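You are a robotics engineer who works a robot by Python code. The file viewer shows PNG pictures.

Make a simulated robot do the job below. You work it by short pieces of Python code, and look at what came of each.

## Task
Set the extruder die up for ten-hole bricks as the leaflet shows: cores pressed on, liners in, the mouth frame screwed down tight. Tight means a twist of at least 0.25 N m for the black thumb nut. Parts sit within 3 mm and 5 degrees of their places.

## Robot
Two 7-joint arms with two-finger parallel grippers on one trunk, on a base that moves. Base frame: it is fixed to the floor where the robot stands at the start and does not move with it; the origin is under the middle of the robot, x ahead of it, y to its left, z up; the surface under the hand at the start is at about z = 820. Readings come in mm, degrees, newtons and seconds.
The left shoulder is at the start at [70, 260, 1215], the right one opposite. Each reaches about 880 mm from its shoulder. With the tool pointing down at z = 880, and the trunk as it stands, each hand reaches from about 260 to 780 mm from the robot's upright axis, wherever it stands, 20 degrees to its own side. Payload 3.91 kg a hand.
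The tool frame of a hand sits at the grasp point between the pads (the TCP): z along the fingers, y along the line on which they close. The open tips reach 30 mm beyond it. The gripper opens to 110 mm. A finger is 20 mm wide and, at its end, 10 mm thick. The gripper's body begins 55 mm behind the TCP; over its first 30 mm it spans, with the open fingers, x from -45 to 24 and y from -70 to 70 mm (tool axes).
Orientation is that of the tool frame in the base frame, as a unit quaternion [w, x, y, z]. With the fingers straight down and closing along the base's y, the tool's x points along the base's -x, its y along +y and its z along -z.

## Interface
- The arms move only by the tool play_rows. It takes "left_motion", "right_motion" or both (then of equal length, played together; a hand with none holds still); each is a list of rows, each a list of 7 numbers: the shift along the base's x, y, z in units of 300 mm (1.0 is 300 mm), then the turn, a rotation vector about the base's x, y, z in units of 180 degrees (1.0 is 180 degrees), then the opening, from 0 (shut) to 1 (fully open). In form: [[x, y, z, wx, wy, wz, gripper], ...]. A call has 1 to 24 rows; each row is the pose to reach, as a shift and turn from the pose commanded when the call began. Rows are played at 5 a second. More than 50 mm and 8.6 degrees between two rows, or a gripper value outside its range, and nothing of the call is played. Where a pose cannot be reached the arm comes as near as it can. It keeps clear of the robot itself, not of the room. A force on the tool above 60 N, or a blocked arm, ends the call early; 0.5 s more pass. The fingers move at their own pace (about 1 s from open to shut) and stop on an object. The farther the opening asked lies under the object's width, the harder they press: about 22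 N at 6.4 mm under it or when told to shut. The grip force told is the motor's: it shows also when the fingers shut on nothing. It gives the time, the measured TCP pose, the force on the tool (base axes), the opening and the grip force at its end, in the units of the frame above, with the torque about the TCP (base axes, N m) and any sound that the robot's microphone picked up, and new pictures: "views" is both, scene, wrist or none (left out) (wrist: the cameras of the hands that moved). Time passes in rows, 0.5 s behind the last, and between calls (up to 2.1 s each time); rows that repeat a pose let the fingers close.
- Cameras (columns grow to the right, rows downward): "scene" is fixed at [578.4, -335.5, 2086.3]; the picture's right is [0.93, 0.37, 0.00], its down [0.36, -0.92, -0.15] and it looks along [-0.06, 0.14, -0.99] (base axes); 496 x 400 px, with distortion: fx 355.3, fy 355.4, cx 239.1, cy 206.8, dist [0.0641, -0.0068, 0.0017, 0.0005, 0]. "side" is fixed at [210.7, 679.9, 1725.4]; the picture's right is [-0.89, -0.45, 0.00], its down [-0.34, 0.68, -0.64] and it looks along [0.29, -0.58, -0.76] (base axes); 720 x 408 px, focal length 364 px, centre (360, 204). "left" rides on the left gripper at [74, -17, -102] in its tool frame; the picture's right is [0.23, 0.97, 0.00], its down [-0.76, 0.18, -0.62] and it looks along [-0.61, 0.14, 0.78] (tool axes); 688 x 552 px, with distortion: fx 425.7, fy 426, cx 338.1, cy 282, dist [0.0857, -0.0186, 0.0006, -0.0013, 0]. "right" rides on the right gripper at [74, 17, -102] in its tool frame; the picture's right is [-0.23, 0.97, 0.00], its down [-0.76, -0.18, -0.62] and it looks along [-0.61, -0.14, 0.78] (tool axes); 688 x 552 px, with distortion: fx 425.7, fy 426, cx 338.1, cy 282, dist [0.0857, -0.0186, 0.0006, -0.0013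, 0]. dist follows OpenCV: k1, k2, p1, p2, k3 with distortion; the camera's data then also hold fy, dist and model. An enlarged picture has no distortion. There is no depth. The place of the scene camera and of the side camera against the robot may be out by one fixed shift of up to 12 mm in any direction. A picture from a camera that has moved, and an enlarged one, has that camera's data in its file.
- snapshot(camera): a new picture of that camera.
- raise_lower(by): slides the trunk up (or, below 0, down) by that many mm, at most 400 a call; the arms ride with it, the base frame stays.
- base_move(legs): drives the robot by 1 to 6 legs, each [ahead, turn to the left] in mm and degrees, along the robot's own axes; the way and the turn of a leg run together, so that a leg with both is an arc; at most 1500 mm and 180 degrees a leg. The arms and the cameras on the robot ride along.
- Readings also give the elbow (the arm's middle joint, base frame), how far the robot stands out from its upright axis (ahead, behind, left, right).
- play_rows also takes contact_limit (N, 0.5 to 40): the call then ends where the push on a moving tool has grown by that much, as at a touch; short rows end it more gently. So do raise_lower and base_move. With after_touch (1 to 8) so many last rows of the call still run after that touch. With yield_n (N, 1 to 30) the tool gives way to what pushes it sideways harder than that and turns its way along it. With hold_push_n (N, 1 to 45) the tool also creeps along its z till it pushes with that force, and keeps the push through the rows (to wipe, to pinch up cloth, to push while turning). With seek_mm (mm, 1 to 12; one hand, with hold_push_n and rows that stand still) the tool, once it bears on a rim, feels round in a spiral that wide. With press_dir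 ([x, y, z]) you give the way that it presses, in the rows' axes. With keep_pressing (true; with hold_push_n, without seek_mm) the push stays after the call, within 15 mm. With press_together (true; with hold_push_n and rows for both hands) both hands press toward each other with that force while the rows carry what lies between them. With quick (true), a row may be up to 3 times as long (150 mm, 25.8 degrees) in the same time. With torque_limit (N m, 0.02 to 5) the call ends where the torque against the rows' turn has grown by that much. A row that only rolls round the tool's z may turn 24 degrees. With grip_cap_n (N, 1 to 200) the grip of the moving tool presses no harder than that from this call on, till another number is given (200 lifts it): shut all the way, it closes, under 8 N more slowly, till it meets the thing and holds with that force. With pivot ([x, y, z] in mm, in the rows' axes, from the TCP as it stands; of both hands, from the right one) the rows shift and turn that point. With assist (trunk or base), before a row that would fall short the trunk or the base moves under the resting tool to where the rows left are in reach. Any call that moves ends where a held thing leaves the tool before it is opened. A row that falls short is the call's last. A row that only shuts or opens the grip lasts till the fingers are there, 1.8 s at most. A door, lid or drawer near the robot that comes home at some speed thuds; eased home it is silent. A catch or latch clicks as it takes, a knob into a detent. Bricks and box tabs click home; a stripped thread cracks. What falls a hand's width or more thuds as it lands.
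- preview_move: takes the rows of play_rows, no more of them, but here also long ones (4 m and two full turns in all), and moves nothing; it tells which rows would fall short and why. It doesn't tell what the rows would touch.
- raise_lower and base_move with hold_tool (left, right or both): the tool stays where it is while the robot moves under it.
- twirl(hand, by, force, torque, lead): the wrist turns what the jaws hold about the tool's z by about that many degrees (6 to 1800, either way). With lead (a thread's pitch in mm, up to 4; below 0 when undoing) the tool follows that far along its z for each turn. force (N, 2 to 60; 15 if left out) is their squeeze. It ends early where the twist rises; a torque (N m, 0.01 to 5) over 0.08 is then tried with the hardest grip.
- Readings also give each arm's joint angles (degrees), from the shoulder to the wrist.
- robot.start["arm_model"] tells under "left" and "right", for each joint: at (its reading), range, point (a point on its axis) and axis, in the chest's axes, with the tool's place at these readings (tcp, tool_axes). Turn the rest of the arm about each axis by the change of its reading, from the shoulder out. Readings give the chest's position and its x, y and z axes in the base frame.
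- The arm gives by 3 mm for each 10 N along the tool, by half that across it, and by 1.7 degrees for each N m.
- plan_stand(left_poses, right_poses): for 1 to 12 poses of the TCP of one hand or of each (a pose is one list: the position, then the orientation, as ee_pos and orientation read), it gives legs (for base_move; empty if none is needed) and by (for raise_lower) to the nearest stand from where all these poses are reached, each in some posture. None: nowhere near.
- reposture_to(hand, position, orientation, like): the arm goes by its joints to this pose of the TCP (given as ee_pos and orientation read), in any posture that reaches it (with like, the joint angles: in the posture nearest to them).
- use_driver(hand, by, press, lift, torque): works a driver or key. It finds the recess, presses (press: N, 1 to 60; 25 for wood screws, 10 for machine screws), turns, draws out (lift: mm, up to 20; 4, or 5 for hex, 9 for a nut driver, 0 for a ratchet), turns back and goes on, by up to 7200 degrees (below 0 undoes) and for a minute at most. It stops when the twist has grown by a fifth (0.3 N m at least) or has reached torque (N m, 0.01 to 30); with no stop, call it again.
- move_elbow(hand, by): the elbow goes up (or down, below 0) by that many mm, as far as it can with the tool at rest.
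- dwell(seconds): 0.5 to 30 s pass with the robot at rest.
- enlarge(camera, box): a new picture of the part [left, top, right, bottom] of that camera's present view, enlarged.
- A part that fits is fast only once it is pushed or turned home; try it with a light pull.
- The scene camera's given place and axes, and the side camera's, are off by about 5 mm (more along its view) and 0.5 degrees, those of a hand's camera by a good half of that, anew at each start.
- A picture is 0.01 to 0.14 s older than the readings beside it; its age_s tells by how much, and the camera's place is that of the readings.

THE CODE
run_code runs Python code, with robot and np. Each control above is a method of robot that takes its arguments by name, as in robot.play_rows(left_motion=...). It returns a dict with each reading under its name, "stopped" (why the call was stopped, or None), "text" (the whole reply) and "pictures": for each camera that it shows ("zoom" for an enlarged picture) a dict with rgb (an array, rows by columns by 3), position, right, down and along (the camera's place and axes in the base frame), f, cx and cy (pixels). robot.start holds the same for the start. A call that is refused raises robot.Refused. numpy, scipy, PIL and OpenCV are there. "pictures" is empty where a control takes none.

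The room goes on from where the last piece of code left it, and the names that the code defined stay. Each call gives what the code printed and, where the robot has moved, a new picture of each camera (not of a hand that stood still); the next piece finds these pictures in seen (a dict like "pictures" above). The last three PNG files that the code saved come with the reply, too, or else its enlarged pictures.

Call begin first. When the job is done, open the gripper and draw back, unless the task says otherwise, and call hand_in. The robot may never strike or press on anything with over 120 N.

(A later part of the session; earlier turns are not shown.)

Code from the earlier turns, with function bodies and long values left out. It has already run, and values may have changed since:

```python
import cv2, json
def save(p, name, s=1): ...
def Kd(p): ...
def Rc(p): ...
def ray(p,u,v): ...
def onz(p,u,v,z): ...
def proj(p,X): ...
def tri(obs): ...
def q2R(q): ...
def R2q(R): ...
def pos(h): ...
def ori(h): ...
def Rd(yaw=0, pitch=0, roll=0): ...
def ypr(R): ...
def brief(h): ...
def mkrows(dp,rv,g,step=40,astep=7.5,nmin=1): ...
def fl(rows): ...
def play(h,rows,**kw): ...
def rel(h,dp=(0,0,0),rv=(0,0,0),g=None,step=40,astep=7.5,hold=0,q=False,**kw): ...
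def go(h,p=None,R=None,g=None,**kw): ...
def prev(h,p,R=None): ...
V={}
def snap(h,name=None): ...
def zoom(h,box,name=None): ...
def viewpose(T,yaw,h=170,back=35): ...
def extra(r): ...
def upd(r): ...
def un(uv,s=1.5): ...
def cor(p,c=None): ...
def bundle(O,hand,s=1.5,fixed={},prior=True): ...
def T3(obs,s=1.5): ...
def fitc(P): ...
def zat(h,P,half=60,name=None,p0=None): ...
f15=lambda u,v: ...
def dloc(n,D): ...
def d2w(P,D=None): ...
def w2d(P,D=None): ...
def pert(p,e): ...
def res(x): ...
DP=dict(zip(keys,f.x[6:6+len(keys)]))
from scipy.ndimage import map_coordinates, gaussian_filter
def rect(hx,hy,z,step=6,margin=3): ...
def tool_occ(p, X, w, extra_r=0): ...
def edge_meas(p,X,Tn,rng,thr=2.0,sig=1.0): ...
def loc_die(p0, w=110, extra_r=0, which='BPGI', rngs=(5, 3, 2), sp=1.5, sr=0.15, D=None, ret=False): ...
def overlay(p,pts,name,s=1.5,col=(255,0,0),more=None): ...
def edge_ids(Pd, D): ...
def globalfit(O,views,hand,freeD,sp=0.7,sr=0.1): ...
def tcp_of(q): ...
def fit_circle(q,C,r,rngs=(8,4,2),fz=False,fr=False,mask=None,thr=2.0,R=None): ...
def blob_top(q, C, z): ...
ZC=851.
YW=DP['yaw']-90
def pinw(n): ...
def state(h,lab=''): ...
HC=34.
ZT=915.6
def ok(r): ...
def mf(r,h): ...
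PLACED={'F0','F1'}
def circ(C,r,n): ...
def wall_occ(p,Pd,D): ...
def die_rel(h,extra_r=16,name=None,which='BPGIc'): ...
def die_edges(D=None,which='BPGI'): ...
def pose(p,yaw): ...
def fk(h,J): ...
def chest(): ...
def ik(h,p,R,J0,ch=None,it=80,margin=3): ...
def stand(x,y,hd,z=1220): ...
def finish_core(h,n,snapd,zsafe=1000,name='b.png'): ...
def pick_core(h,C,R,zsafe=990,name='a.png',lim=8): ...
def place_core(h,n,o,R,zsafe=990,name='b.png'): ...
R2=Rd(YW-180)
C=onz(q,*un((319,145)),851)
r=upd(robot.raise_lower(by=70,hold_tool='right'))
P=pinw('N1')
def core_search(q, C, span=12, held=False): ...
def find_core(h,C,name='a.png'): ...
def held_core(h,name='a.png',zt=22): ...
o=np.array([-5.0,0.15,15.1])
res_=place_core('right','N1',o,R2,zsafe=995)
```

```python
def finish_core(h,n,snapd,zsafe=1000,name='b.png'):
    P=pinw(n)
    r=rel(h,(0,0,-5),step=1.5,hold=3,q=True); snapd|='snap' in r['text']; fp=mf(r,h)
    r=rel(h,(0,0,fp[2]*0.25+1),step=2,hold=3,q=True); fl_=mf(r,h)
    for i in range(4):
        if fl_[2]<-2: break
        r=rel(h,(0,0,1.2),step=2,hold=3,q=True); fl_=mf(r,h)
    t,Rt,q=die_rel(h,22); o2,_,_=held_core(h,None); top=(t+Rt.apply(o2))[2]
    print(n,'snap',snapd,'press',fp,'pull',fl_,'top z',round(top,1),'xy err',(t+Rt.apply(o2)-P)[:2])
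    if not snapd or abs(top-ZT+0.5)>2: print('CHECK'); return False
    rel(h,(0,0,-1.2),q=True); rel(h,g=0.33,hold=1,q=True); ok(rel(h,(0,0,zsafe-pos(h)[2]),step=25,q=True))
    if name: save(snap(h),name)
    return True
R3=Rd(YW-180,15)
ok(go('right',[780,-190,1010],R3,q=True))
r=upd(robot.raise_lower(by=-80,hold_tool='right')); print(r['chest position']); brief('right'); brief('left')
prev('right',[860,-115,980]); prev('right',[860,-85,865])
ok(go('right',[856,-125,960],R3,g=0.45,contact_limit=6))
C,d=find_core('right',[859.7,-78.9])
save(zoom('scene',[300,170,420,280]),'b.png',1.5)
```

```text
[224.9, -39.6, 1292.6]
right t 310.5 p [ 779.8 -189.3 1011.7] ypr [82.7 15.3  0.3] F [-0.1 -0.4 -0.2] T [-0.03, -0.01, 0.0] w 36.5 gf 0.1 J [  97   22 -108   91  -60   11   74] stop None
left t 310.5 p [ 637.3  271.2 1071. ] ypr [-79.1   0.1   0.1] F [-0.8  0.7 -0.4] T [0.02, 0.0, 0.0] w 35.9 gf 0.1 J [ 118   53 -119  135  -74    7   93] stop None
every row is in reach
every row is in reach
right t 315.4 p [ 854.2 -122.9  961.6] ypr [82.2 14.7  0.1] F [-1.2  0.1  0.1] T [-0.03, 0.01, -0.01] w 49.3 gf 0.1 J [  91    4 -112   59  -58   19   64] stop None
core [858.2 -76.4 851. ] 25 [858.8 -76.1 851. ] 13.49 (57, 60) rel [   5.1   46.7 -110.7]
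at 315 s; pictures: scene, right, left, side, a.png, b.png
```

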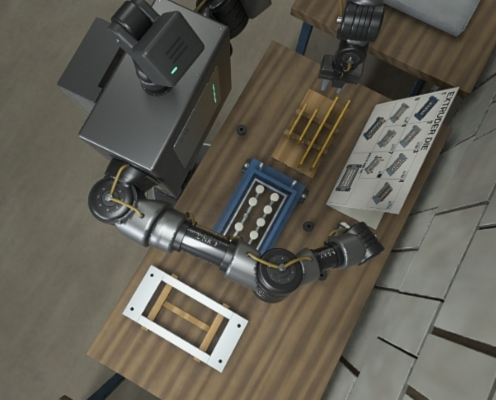

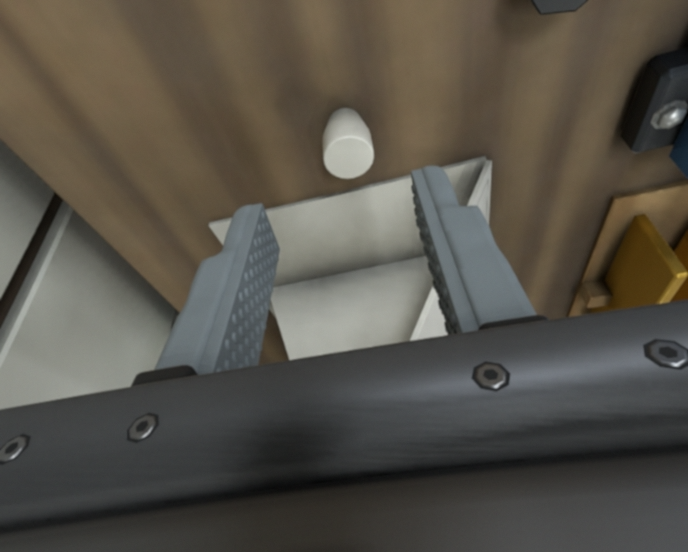

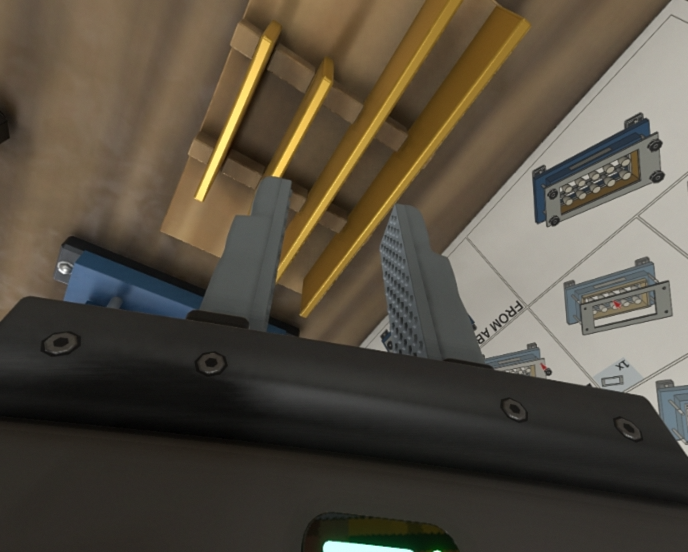

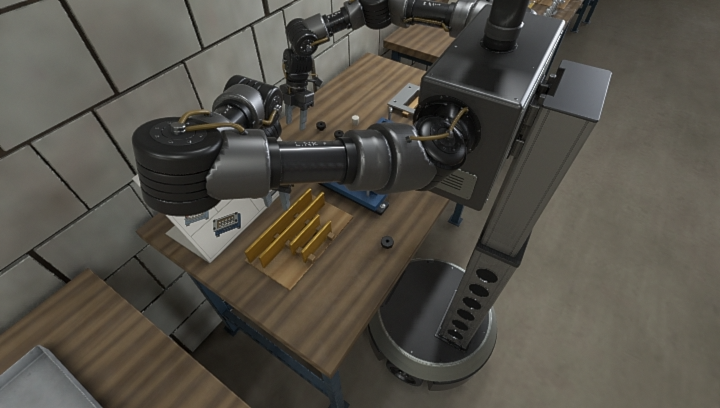

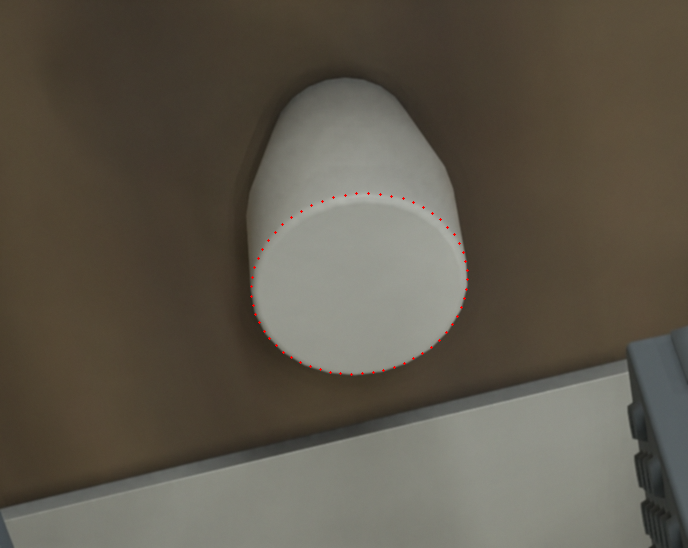

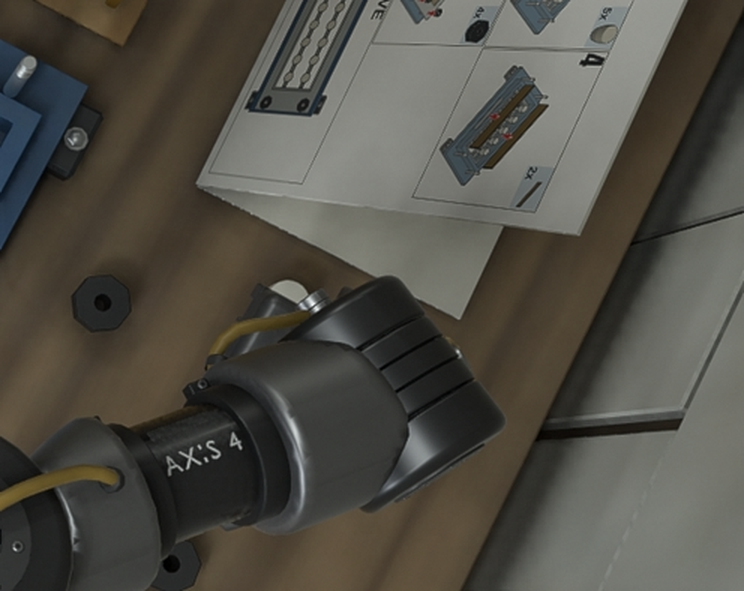

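```python
o=pick_core('right',C,R3,zsafe=950,lim=5)
ok(rel('right',(-5,-40,60),q=True))
ok(go('right',[770,-190,1000],R3))
r=upd(robot.raise_lower(by=80,hold_tool='right')); print(r['chest position']); brief('right')
P=pinw('N2'); prev('right',[P[0],P[1]-5,995]); prev('right',[P[0],P[1]-5,925])
```

```text
core [857.8 -79.6 851. ] 25 [858.6 -79.3 851. ] 13.43 (58, 60) rel [  2.3  17.  -62.5]
core [858.6 -78.3 851. ] 25 [859. -78. 851.] 13.53 (57, 60) rel [  1.3  13.3 -38.2]
right t 322.9 p [858.8 -88.7 895.6] ypr [82.7 15.2  0.2] F [-0.3  0.2 -0.5] T [-0.01, 0.01, 0.02] w 25.7 gf 22.4 J [  83   -6 -115   43  -54   21   60] stop None
held [2.26, -1.23, 15.02] (5, 46)
right t 324.9 p [ 769.3 -189.8  999.3] ypr [82.2 15.1  0.1] F [-0.5  0.  -1.2] T [0.0, -0.05, -0.04] w 25.7 gf 22.1 J [  95   23 -106   93  -61    8   76] stop None
[226.2, -38.6, 1367.8]
right t 326.9 p [ 769.7 -190.5  997.1] ypr [82.2 15.1  0.1] F [-0.7  0.5  0. ] T [0.02, 0.01, 0.02] w 25.7 gf 22.6 J [  88   21 -111   88  -54    4   71] stop None
every row is in reach
every row is in reach
at 327 s; pictures: scene, right, left, side, a.png
```

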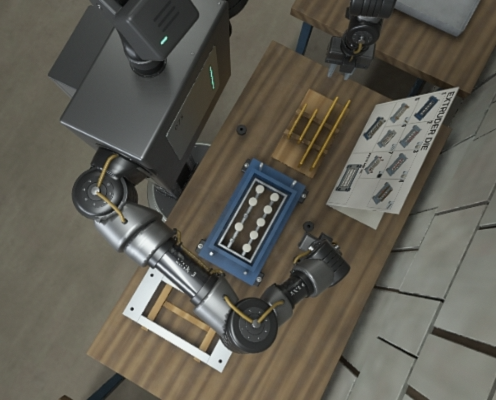

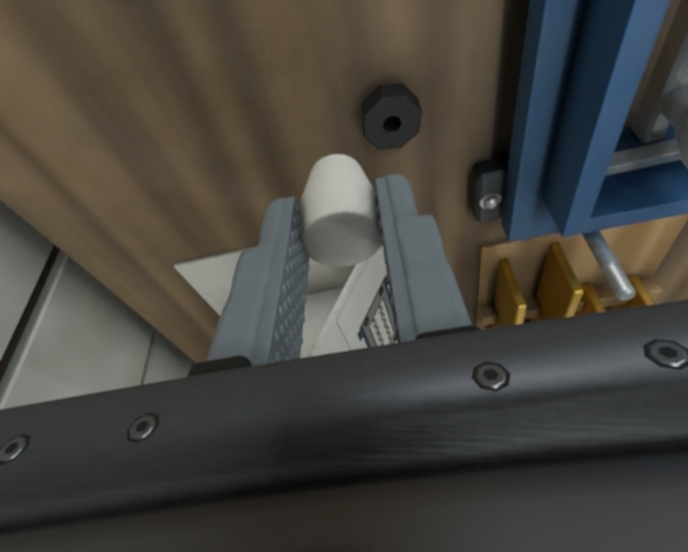

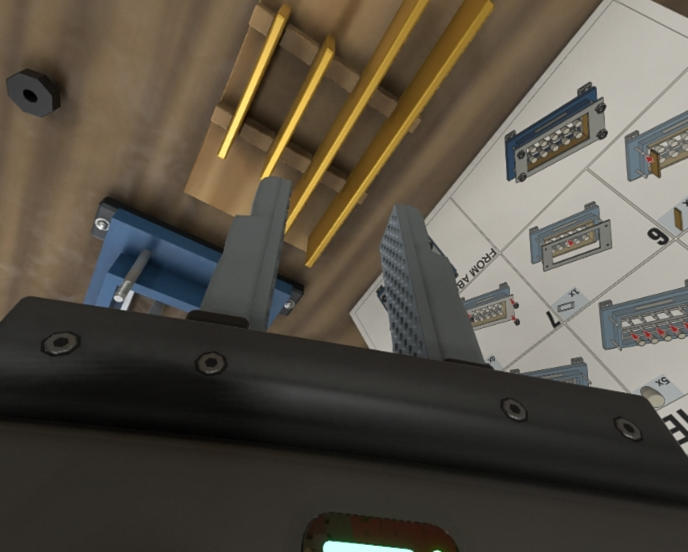

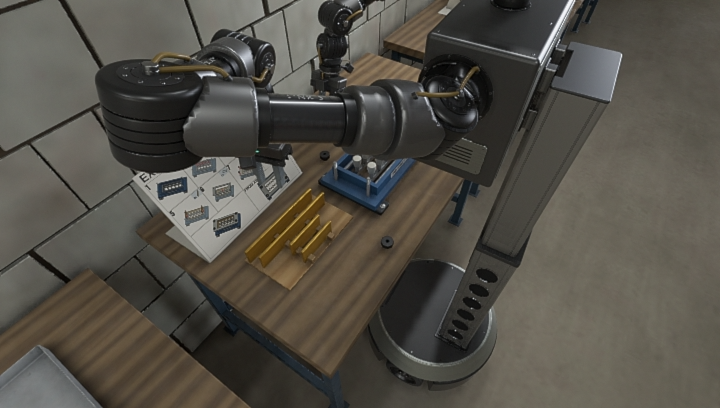

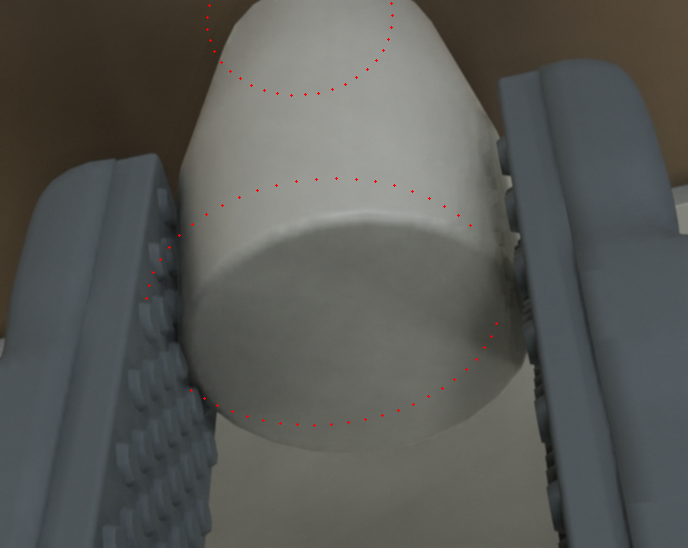

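```python
ok(go('right',[740,-300,990],R3,q=True))
o,q,C1=held_core('right')
```

```text
held [-0.96, 0.38, 15.06] (27, 46)
at 328 s; pictures: scene, right, side, a.png
```

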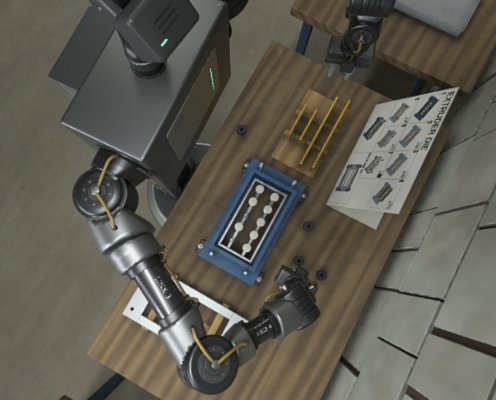

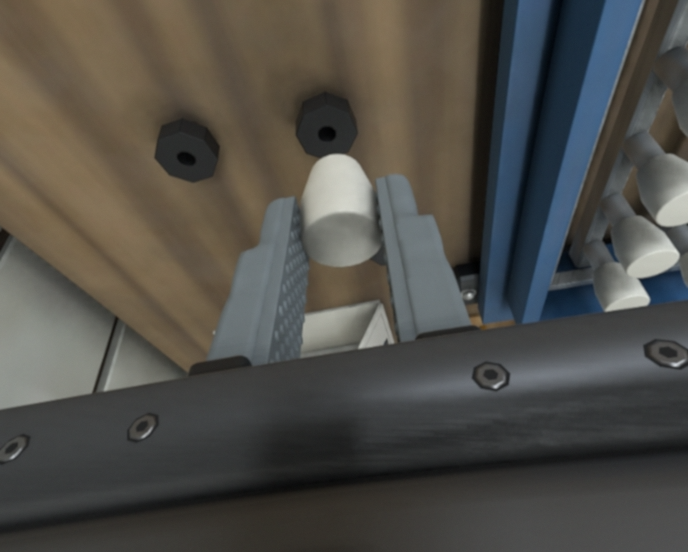

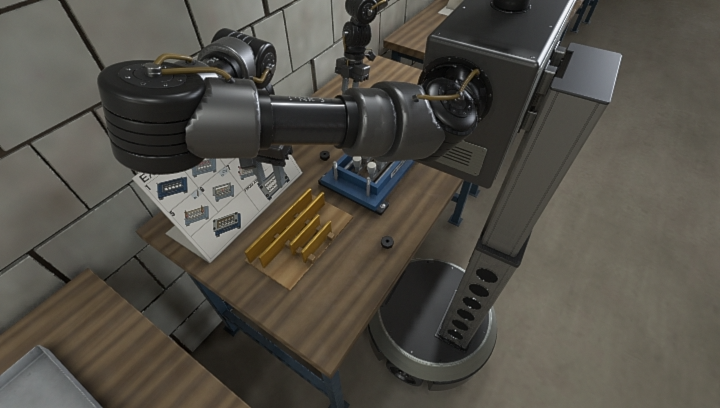

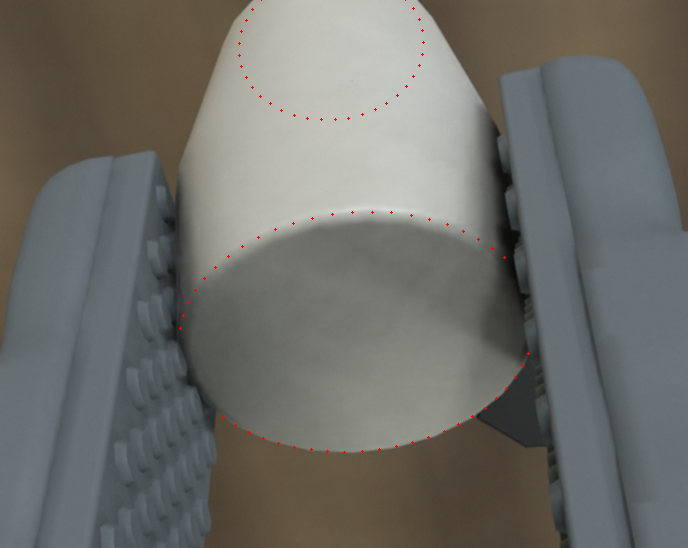

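```python
ok(rel('right',(0,0,10),q=True))
res_=place_core('right','N2',o,R3,zsafe=1000); print(res_)
if res_: PLACED.add('N2')
```

```text
loc [1.27, 1.28, 0.27, -0.02, 0.18, 0.12] (191, 199, 481) tcp [ 535.4 -174.4  969.3] read [ 536.2 -175.6  969.9]
  bottom-pin [ 1.3  1.8 18.3]
  loc [1.36, 1.73, -0.06, -0.03, 0.16, 0.08] (176, 187, 462) tcp [ 535.3 -177.   958.7] read [ 535.4 -177.5  958.5]
  bottom-pin [ 1.2 -0.8  7.8]
  loc [0.44, 1.38, 1.12, -0.08, 0.19, 0.07] (176, 189, 466) tcp [ 533.5 -174.8  955.6] read [ 533.6 -175.4  955.8]
  bottom-pin [-0.6  1.4  4.6]
   ! heard: snap
  loc [1.7, 1.15, 1.07, 0.02, 0.05, 0.23] (115, 144, 429) tcp [ 534.3 -176.3  928.7] read [ 533.7 -176.8  928.8]
  top z 914.4 snap True
  loc [1.67, 1.14, 1.08, 0.03, 0.05, 0.22] (115, 145, 429) tcp [ 534.1 -176.   929. ] read [ 533.7 -176.8  928.7]
held [-3.34, -0.25, 18.2] (30, 46)
N2 snap True press [ 2.5 -1.6 17.8] pull [ 2.   1.2 -2.5] top z 912.3 xy err [1.1 3.2]
CHECK
False
at 340 s; pictures: scene, right, side, 506_zoom.png
```

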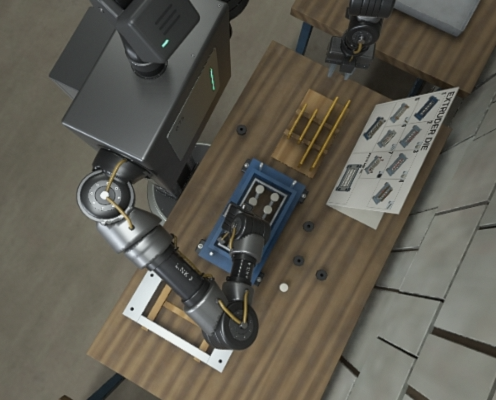

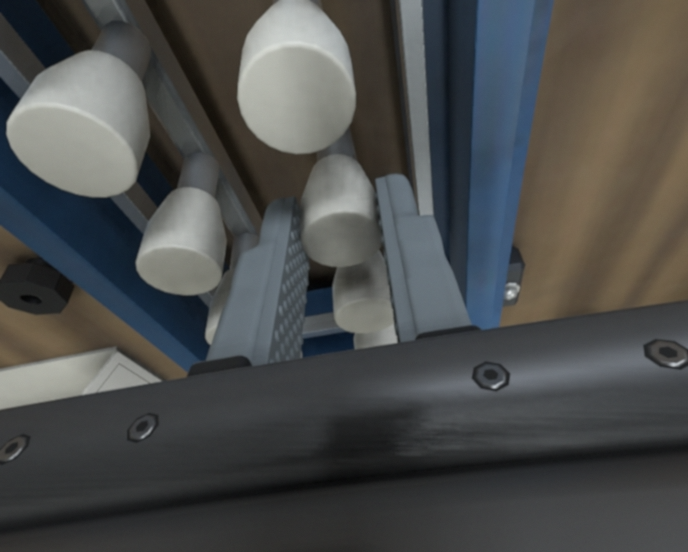

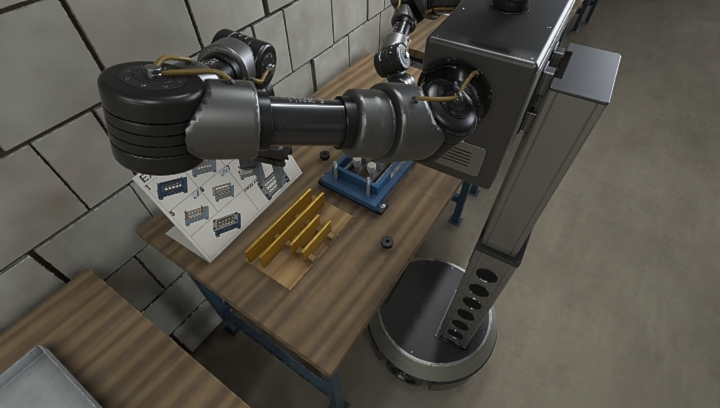

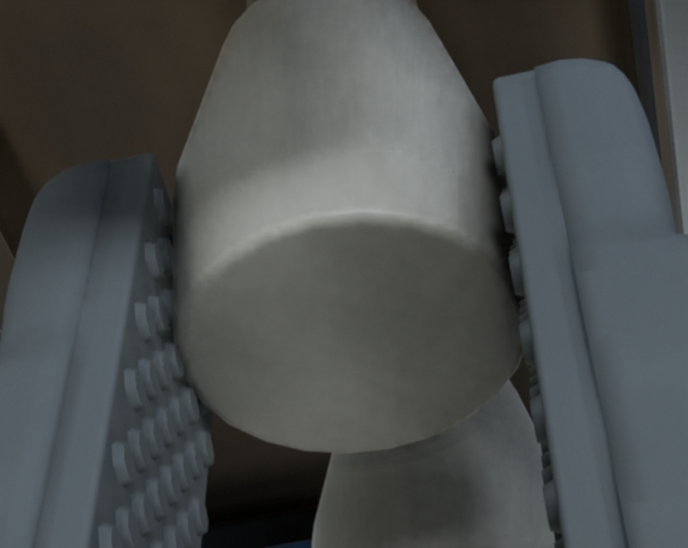

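```python
h='right'
rel(h,(0,0,-1.2),q=True); rel(h,g=0.33,hold=1,q=True); ok(rel(h,(0,0,1000-pos(h)[2]),step=25,q=True)); PLACED.add('N2')
ok(go('right',[700,-320,1000],R2,q=True))
print(onz(cor(V['r12']),*un((738,323)),851))
prev('right',[745,-350,866],R2)
o=pick_core('right',onz(cor(V['r12']),*un((738,323)),851),R2,zsafe=980)
ok(rel('right',(0,0,105)))
P=pinw('N0'); prev('right',[P[0],P[1],1000]); prev('right',[P[0],P[1],925])
```

```text
[ 740.7 -345.8  851. ]
every row is in reach
core [ 740.7 -348.3  851. ] 25 [ 741.3 -347.7  851. ] 13.41 (57, 60) rel [  1.8  -0.9 -63.3]
core [ 742.3 -348.7  851. ] 25 [ 742.7 -348.5  851. ] 13.4 (57, 60) rel [  0.   -0.9 -40.1]
right t 353.4 p [ 741.8 -348.5  898.1] ypr [82.5  0.1  0.1] F [-0.3  0.6 -0.5] T [0.0, 0.04, 0.0] w 26.0 gf 21.6 J [  82   28 -121   83  -55   -2   59] stop None
held [0.68, 0.78, 15.48] (29, 46)
right t 354.5 p [ 742.4 -347.  1003.9] ypr [82.5 -0.1  0.1] F [ 0.2 -0.3 -0.6] T [0.0, 0.04, -0.01] w 26.0 gf 22.4 J [  93   32 -117   93  -65    1   64] stop None
every row is in reach
every row is in reach
at 355 s; pictures: scene, right, side, a.png
```

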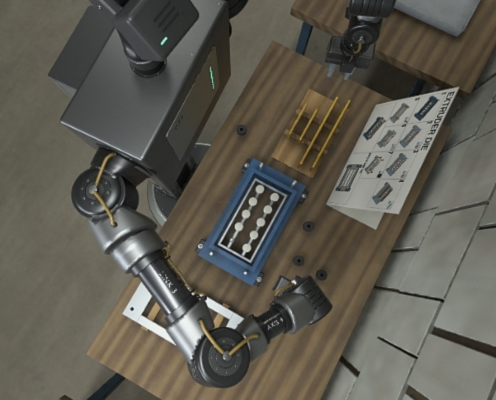

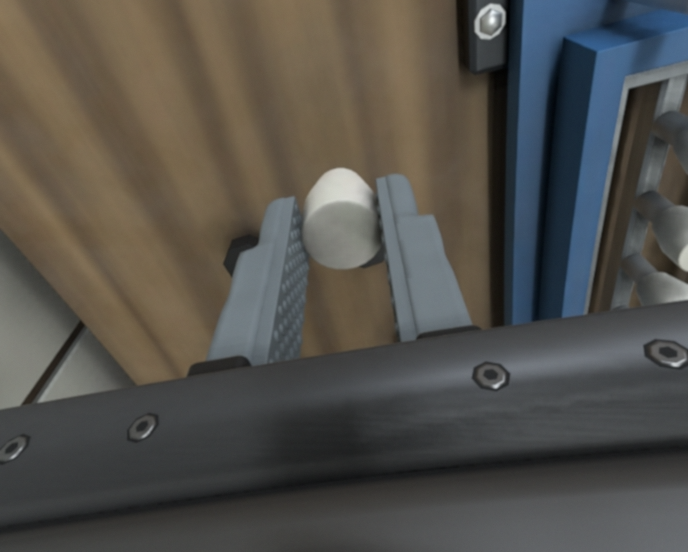

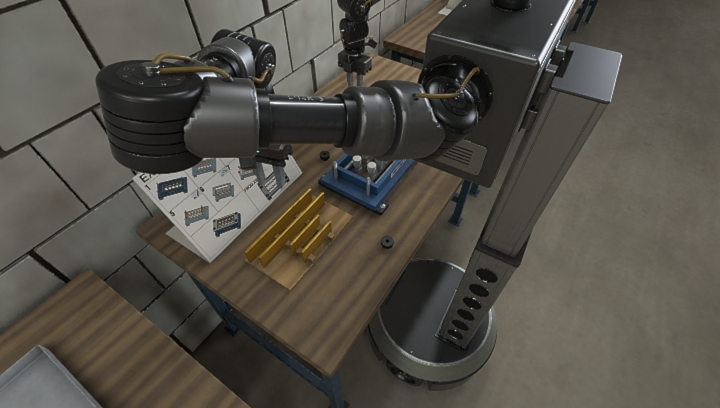

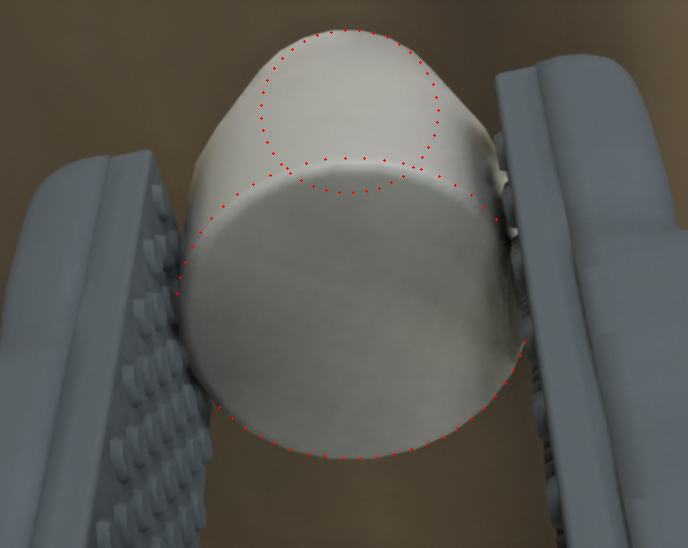

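```python
res_=place_core('right','N0',o,R2,zsafe=1000,name=None); print(res_)
if res_:
    PLACED.add('N0')
    ok(go('right',[640,-180,1050],Rd(YW-90),g=1.0,q=True))
    t,Rt,q=die_rel('right',0,'a.png',which='BPGI')
    for n in sorted(PLACED):
        P=pinw(n); C,r_,inl,_=fit_circle(q,[P[0],P[1],ZT],13.37,rngs=(3,2),fz=False,fr=True); print(n,w2d(C)[:2]-dloc(n,DP)[:2],round(r_,2),inl)
```

```text
loc [0.24, 1.3, 0.4, -0.1, 0.23, 0.04] (186, 209, 232) tcp [ 522.  -266.3  969.7] read [ 521.9 -266.3  969.9]
  bottom-pin [-0.7 -0.3 17.5]
  loc [1.41, 2.06, 0.1, -0.08, 0.31, 0.01] (177, 204, 230) tcp [ 522.5 -265.8  960.7] read [ 522.6 -266.2  960.9]
  bottom-pin [-0.3  0.1  8.6]
  loc [0.83, 1.48, -0.06, -0.04, 0.3, 0.02] (171, 198, 222) tcp [ 522.7 -265.7  955.3] read [ 523.1 -267.1  956.1]
  bottom-pin [-0.1  0.3  3.1]
   ! heard: snap
  loc [1.21, 0.71, 0.41, -0.04, 0.24, 0.04] (148, 177, 209) tcp [ 522.3 -266.5  931.5] read [ 522.3 -267.3  932.1]
  top z 916.0 snap True
  loc [-0.04, 0.73, 0.98, -0.02, 0.39, 0.03] (150, 178, 209) tcp [ 522.  -265.9  928.9] read [ 522.1 -266.1  928.4]
held [-2.38, -0.65, 17.22] (37, 46)
N0 snap True press [-1.5 -3.6 16.2] pull [ 0.5 -2.3 -2.5] top z 911.6 xy err [1.1 2.9]
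CHECK
False
at 364 s; pictures: scene, right, side, 543_zoom.png
```

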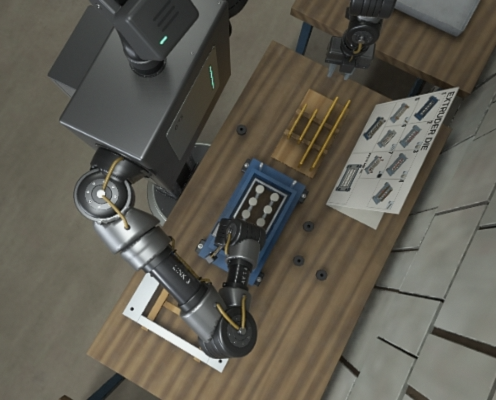

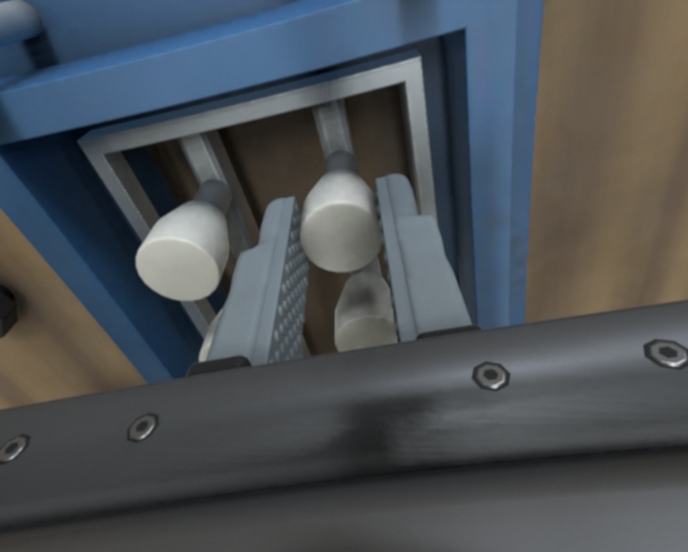

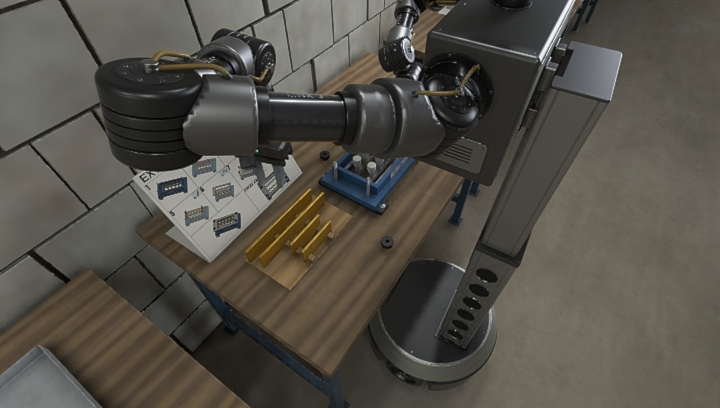

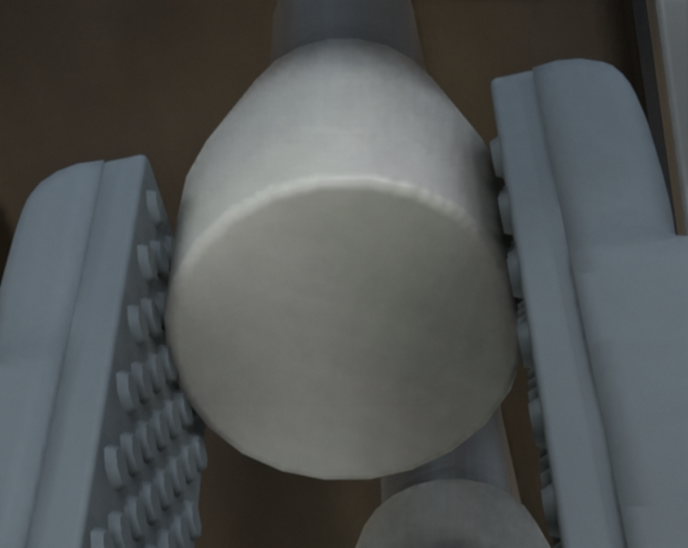

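```python
h='right'
rel(h,(0,0,-1.2),q=True); rel(h,g=0.33,hold=1,q=True); ok(rel(h,(0,0,1000-pos(h)[2]),step=25,q=True)); PLACED.add('N0')
qs=[]
for p_,R_ in [([600,-190,1060],Rd(YW-90)),([570,-130,1080],Rd(YW))]:
    ok(go('right',p_,R_,g=1.0,q=True))
    t,Rt,q=die_rel('right',0,'a.png' if not qs else 'b.png',which='BPGI'); qs.append(q)
for n in sorted(PLACED):
    P=pinw(n); obs=[]
    for q in qs:
        try:
            C,r_,inl,_=fit_circle(q,[P[0],P[1],ZT],13.37,rngs=(3,2),fz=False,fr=True)
            if inl[0]>35: obs.append((q,*proj(q,C)[0]))
        except Exception as ex: pass
    if len(obs)==2: X,e=tri(obs); print(n,w2d(X)-np.r_[dloc(n,DP)[:2],0],np.round(e,1))
    else: print(n,len(obs),[w2d(onz(*o_,ZT))[:2]-dloc(n,DP)[:2] for o_ in obs])
```

```text
loc [-0.18, 0.67, 0.53, 0.14, 0.06, -0.1] (318, 318, 390) tcp [ 599.9 -191.8 1059.8] read [ 600.7 -191.4 1061.2]
  loc [-0.12, 0.07, 1.01, -0.07, 0.0, 0.08] (338, 340, 524) tcp [ 570.6 -128.1 1079.6] read [ 570.1 -128.  1079.8]
F0 [  0.2   0.  915.7] [0. 0.]
F1 [  0.1  -0.2 915. ] [0.1 0.1]
F2 [  0.1  -0.1 914.5] [0.2 0.2]
F3 [  0.1   0.2 914.3] [0.2 0.2]
F4 1 [array([ 0.5, -0.4])]
N0 [ -0.1  -0.2 915.4] [0.1 0.1]
N1 [ -0.2  -0.1 914.9] [0. 0.]
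N2 [ -0.3   0.1 914.7] [0. 0.]
N3 [ -0.3   0.3 914.4] [0. 0.]
N4 1 [array([ 0.4, -0.6])]
at 373 s; pictures: scene, right, side, a.png, b.png
```

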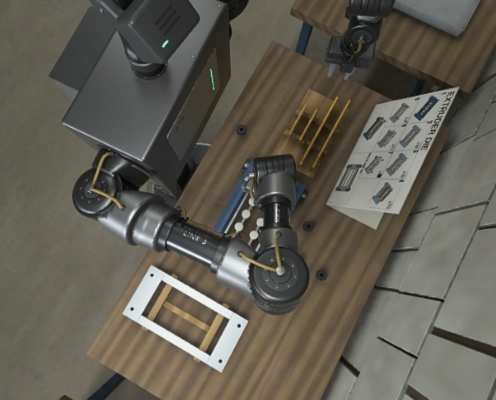

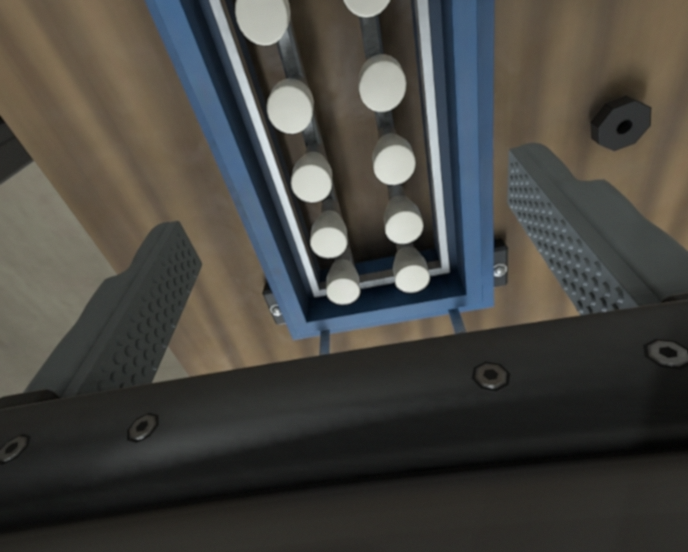

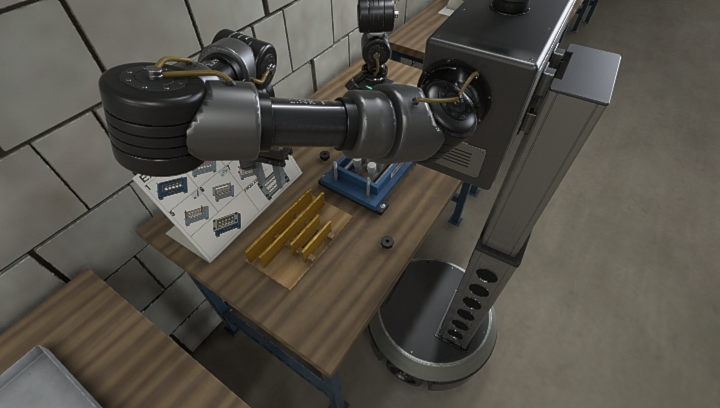

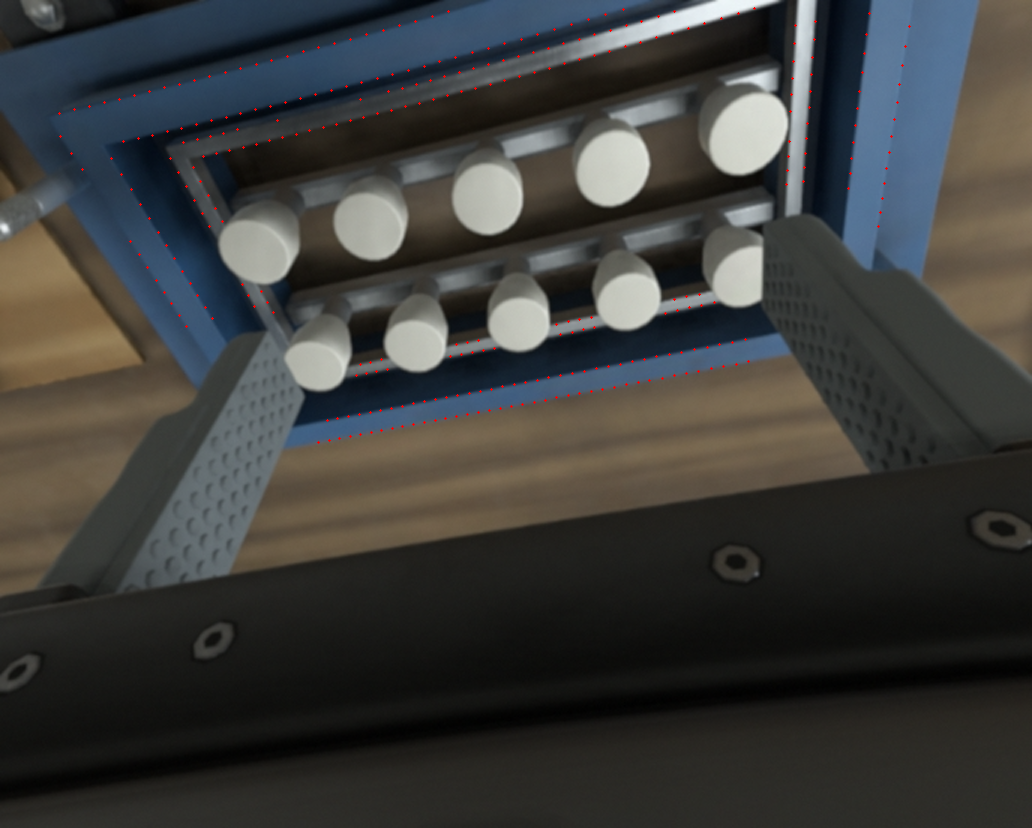

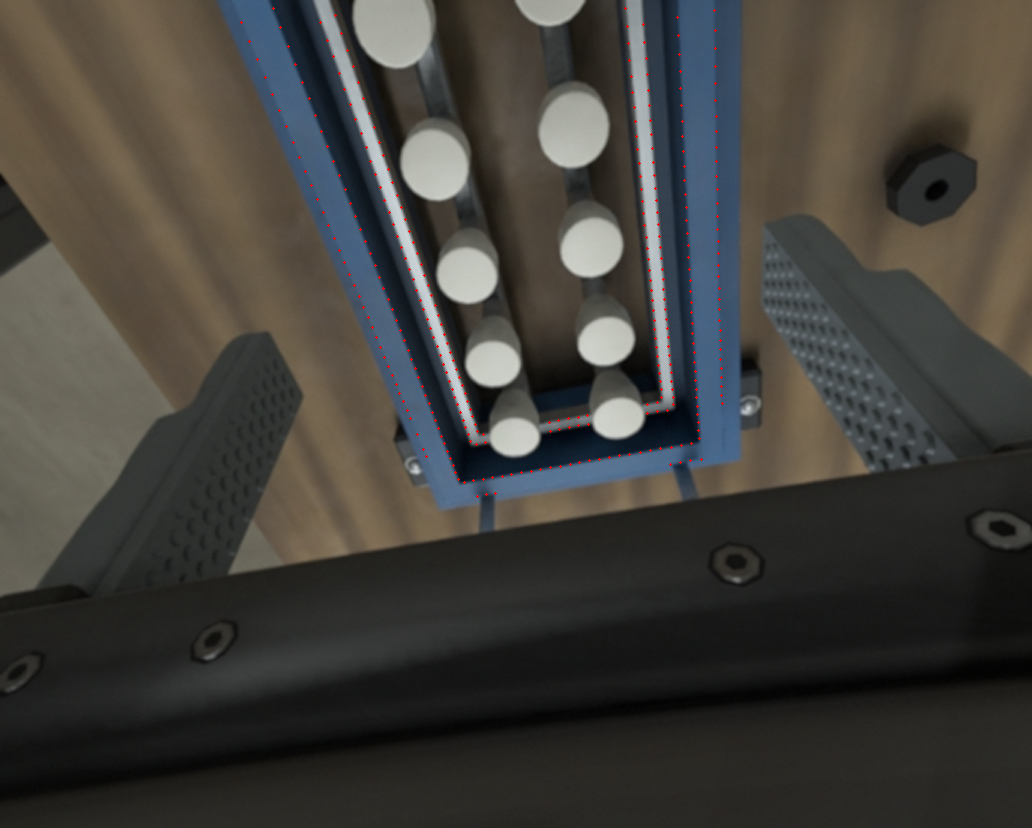

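```python
ok(go('right',[640,-370,1130],Rd(-170),q=True))
r=upd(robot.base_move(legs=[[-135,0],[0,-18]])); print(r['robot x, y, heading'],r['stopped'])
r=upd(robot.raise_lower(by=1315-r['chest position'][2])); print(r['chest position']); brief('left'); brief('right')
ok(go('left',[670,330,1010],Rd(YW),g=1.0)); snap('left','k1')
save(V['k1'],'a.png',1.5)
save(zat('left',[698,344,880],70,'zk1'),'b.png',1.5)
ok(go('left',[650,130,1010],Rd(YW))); snap('left','k2')
save(zat('left',[666,68,880],70,'zk2'),'c.png',1.5)
```

```text
[89.4, -26.8, -21.3] None
[88.4, -29.5, 1318.6]
left t 379.2 p [ 575.   140.1 1105.4] ypr [-96.8   0.1   0.1] F [0.  0.1 0. ] T [0.01, -0.02, -0.02] w 35.9 gf 0.1 J [ 119   54 -118  135  -75    9   93] stop None
right t 379.2 p [ 385.9 -473.5 1083.7] ypr [172.3  -0.1  -0.1] F [ 0.3  1.  -0.2] T [0.02, -0.02, 0.0] w 109.9 gf 0.1 J [ 113   45 -118  124  -72    8  -27] stop None
left t 380.9 p [ 667.4  329.8 1011.4] ypr [-97.3  -0.2  -0. ] F [ 0.  -0.2  0. ] T [-0.04, -0.01, -0.02] w 109.9 gf 0.0 J [ 114   74 -130  103  -72    2   42] stop None
left t 382.6 p [ 652.7  130.6 1008.9] ypr [-97.3  -0.2   0.1] F [ 0.4 -0.7 -0.7] T [0.02, 0.08, 0.02] w 109.9 gf 0.0 J [ 105   49 -124  113  -66    1   76] stop None
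at 383 s; pictures: scene, right, left, side, a.png, b.png, c.png
```

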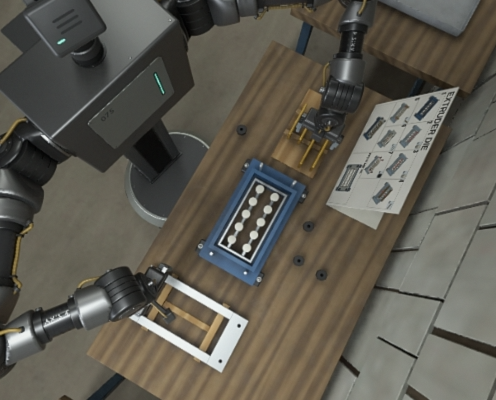

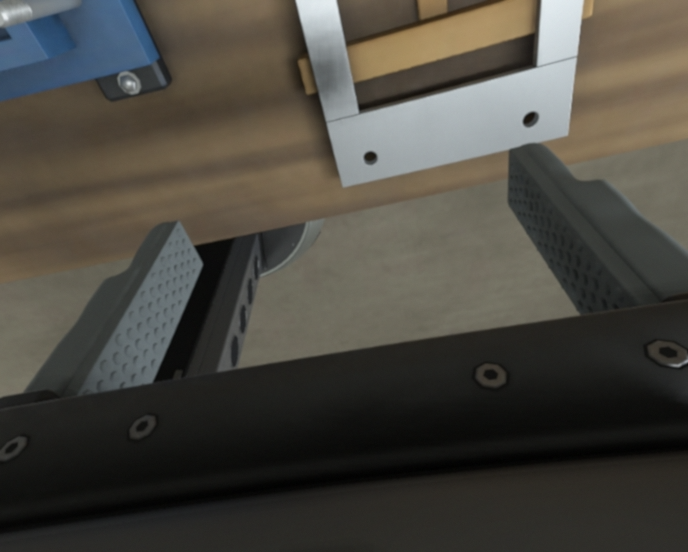

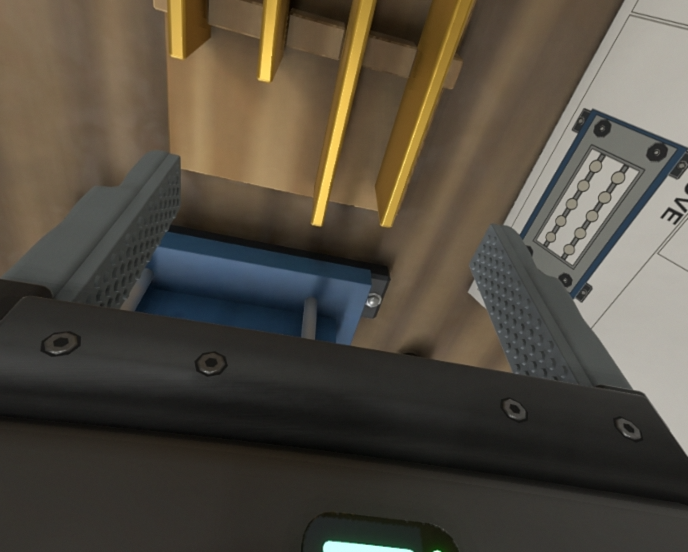

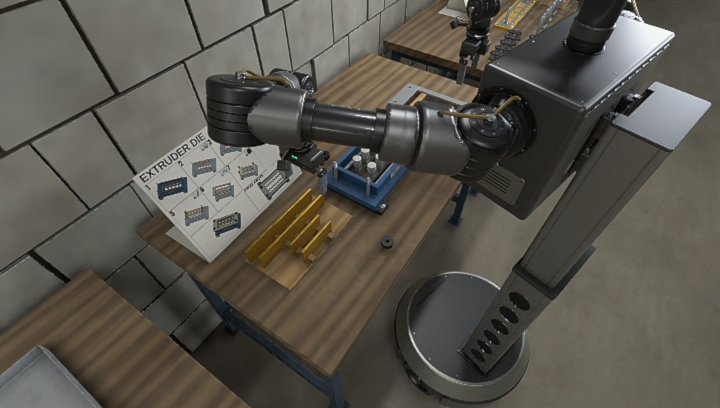

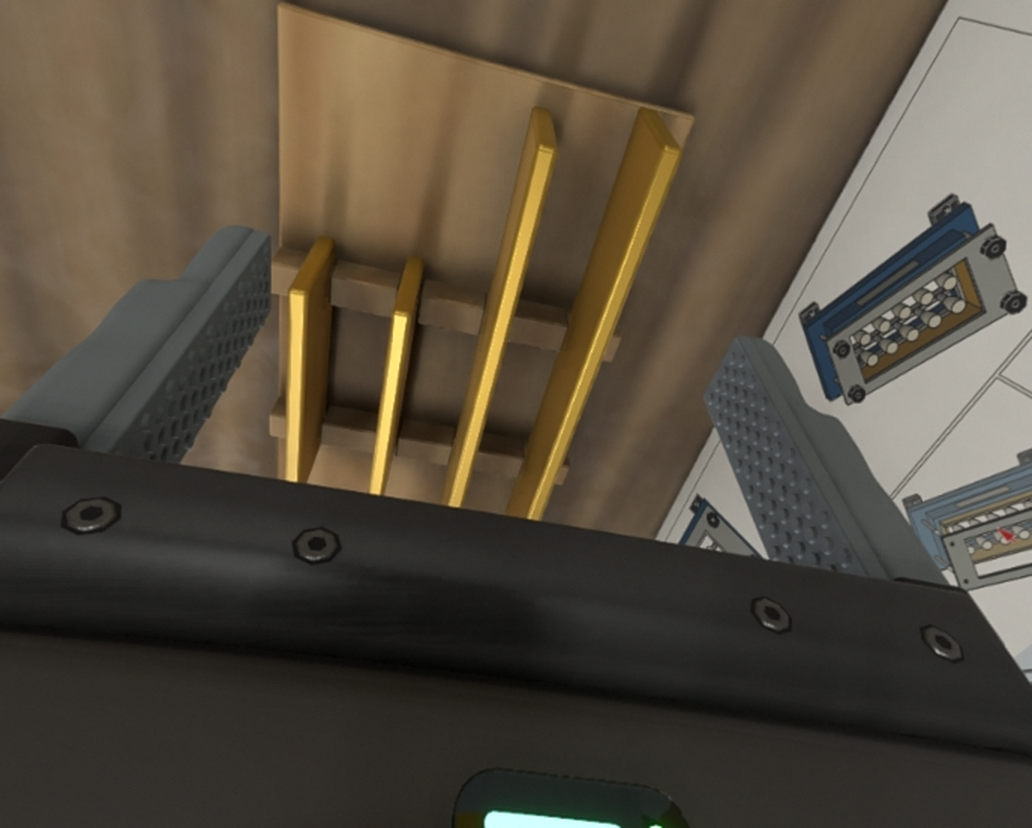

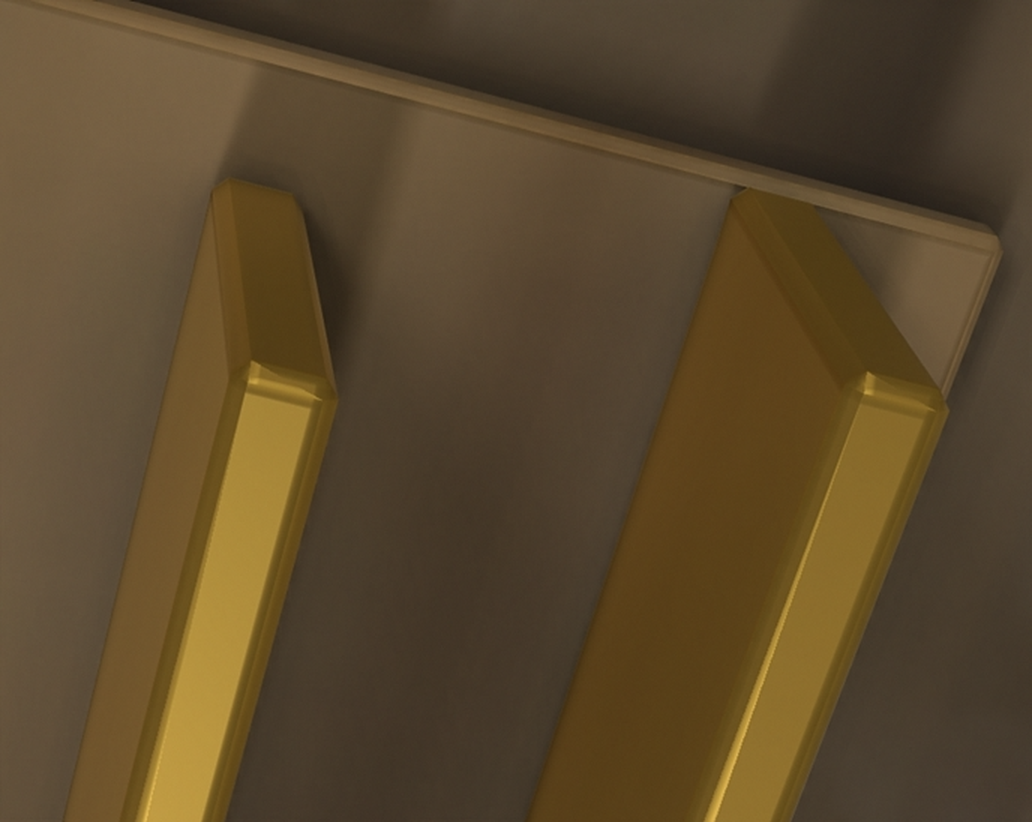

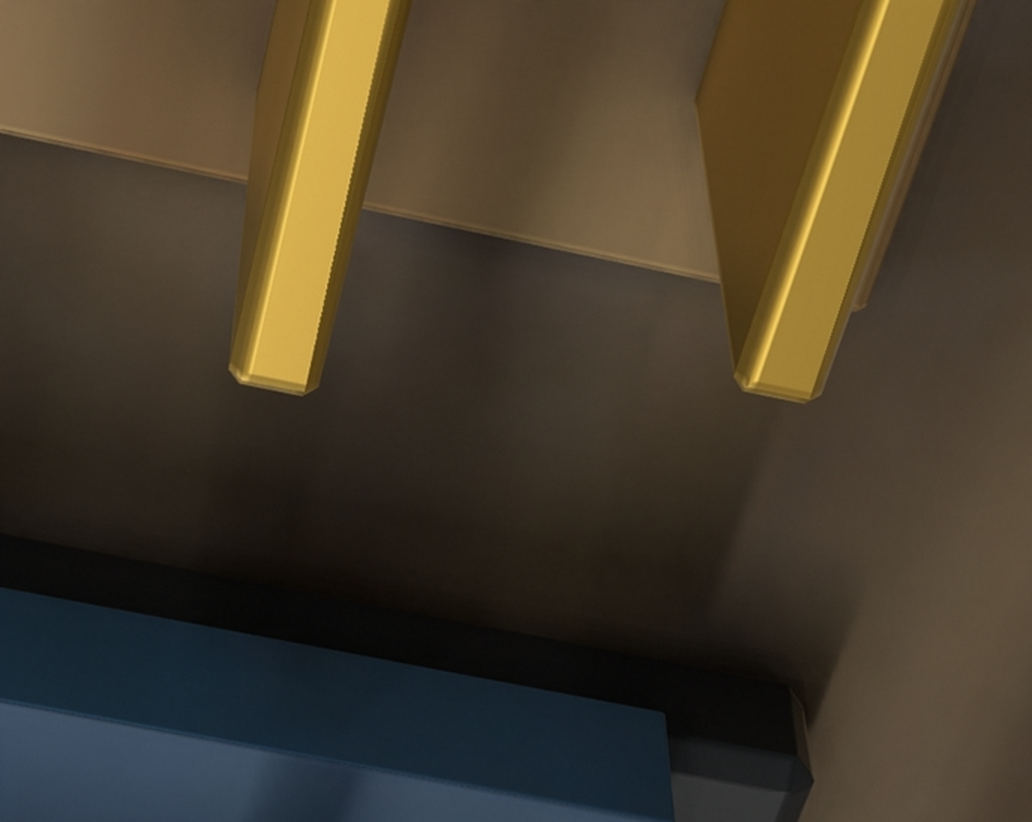

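```python
ok(go('left',[650,90,1010],Rd(YW-90),q=True))
ok(go('left',[650,85,1010],Rd(YW-180))); snap('left','k3')
save(zat('left',[666,68,880],70,'zk3'),'a.png',1.5)
ok(go('left',[680,290,1010],Rd(YW-180))); snap('left','k4')
save(zat('left',[698,344,880],70,'zk4'),'b.png',1.5)
```

```text
left t 388.6 p [ 649.2   82.6 1008.6] ypr [82.6  0.3  0.2] F [-0.1 -1.   0.7] T [-0.02, -0.01, -0.01] w 109.9 gf 0.1 J [ 106   41 -124  112  -64    3  -98] stop None
left t 390.5 p [ 681.5  290.  1011.1] ypr [82.7  0.1  0.1] F [-0.4  0.7 -0.2] T [0.01, -0.02, -0.01] w 109.9 gf 0.1 J [ 110   69 -126  103  -71    3 -133] stop None
at 390 s; pictures: scene, left, side, a.png, b.png
```

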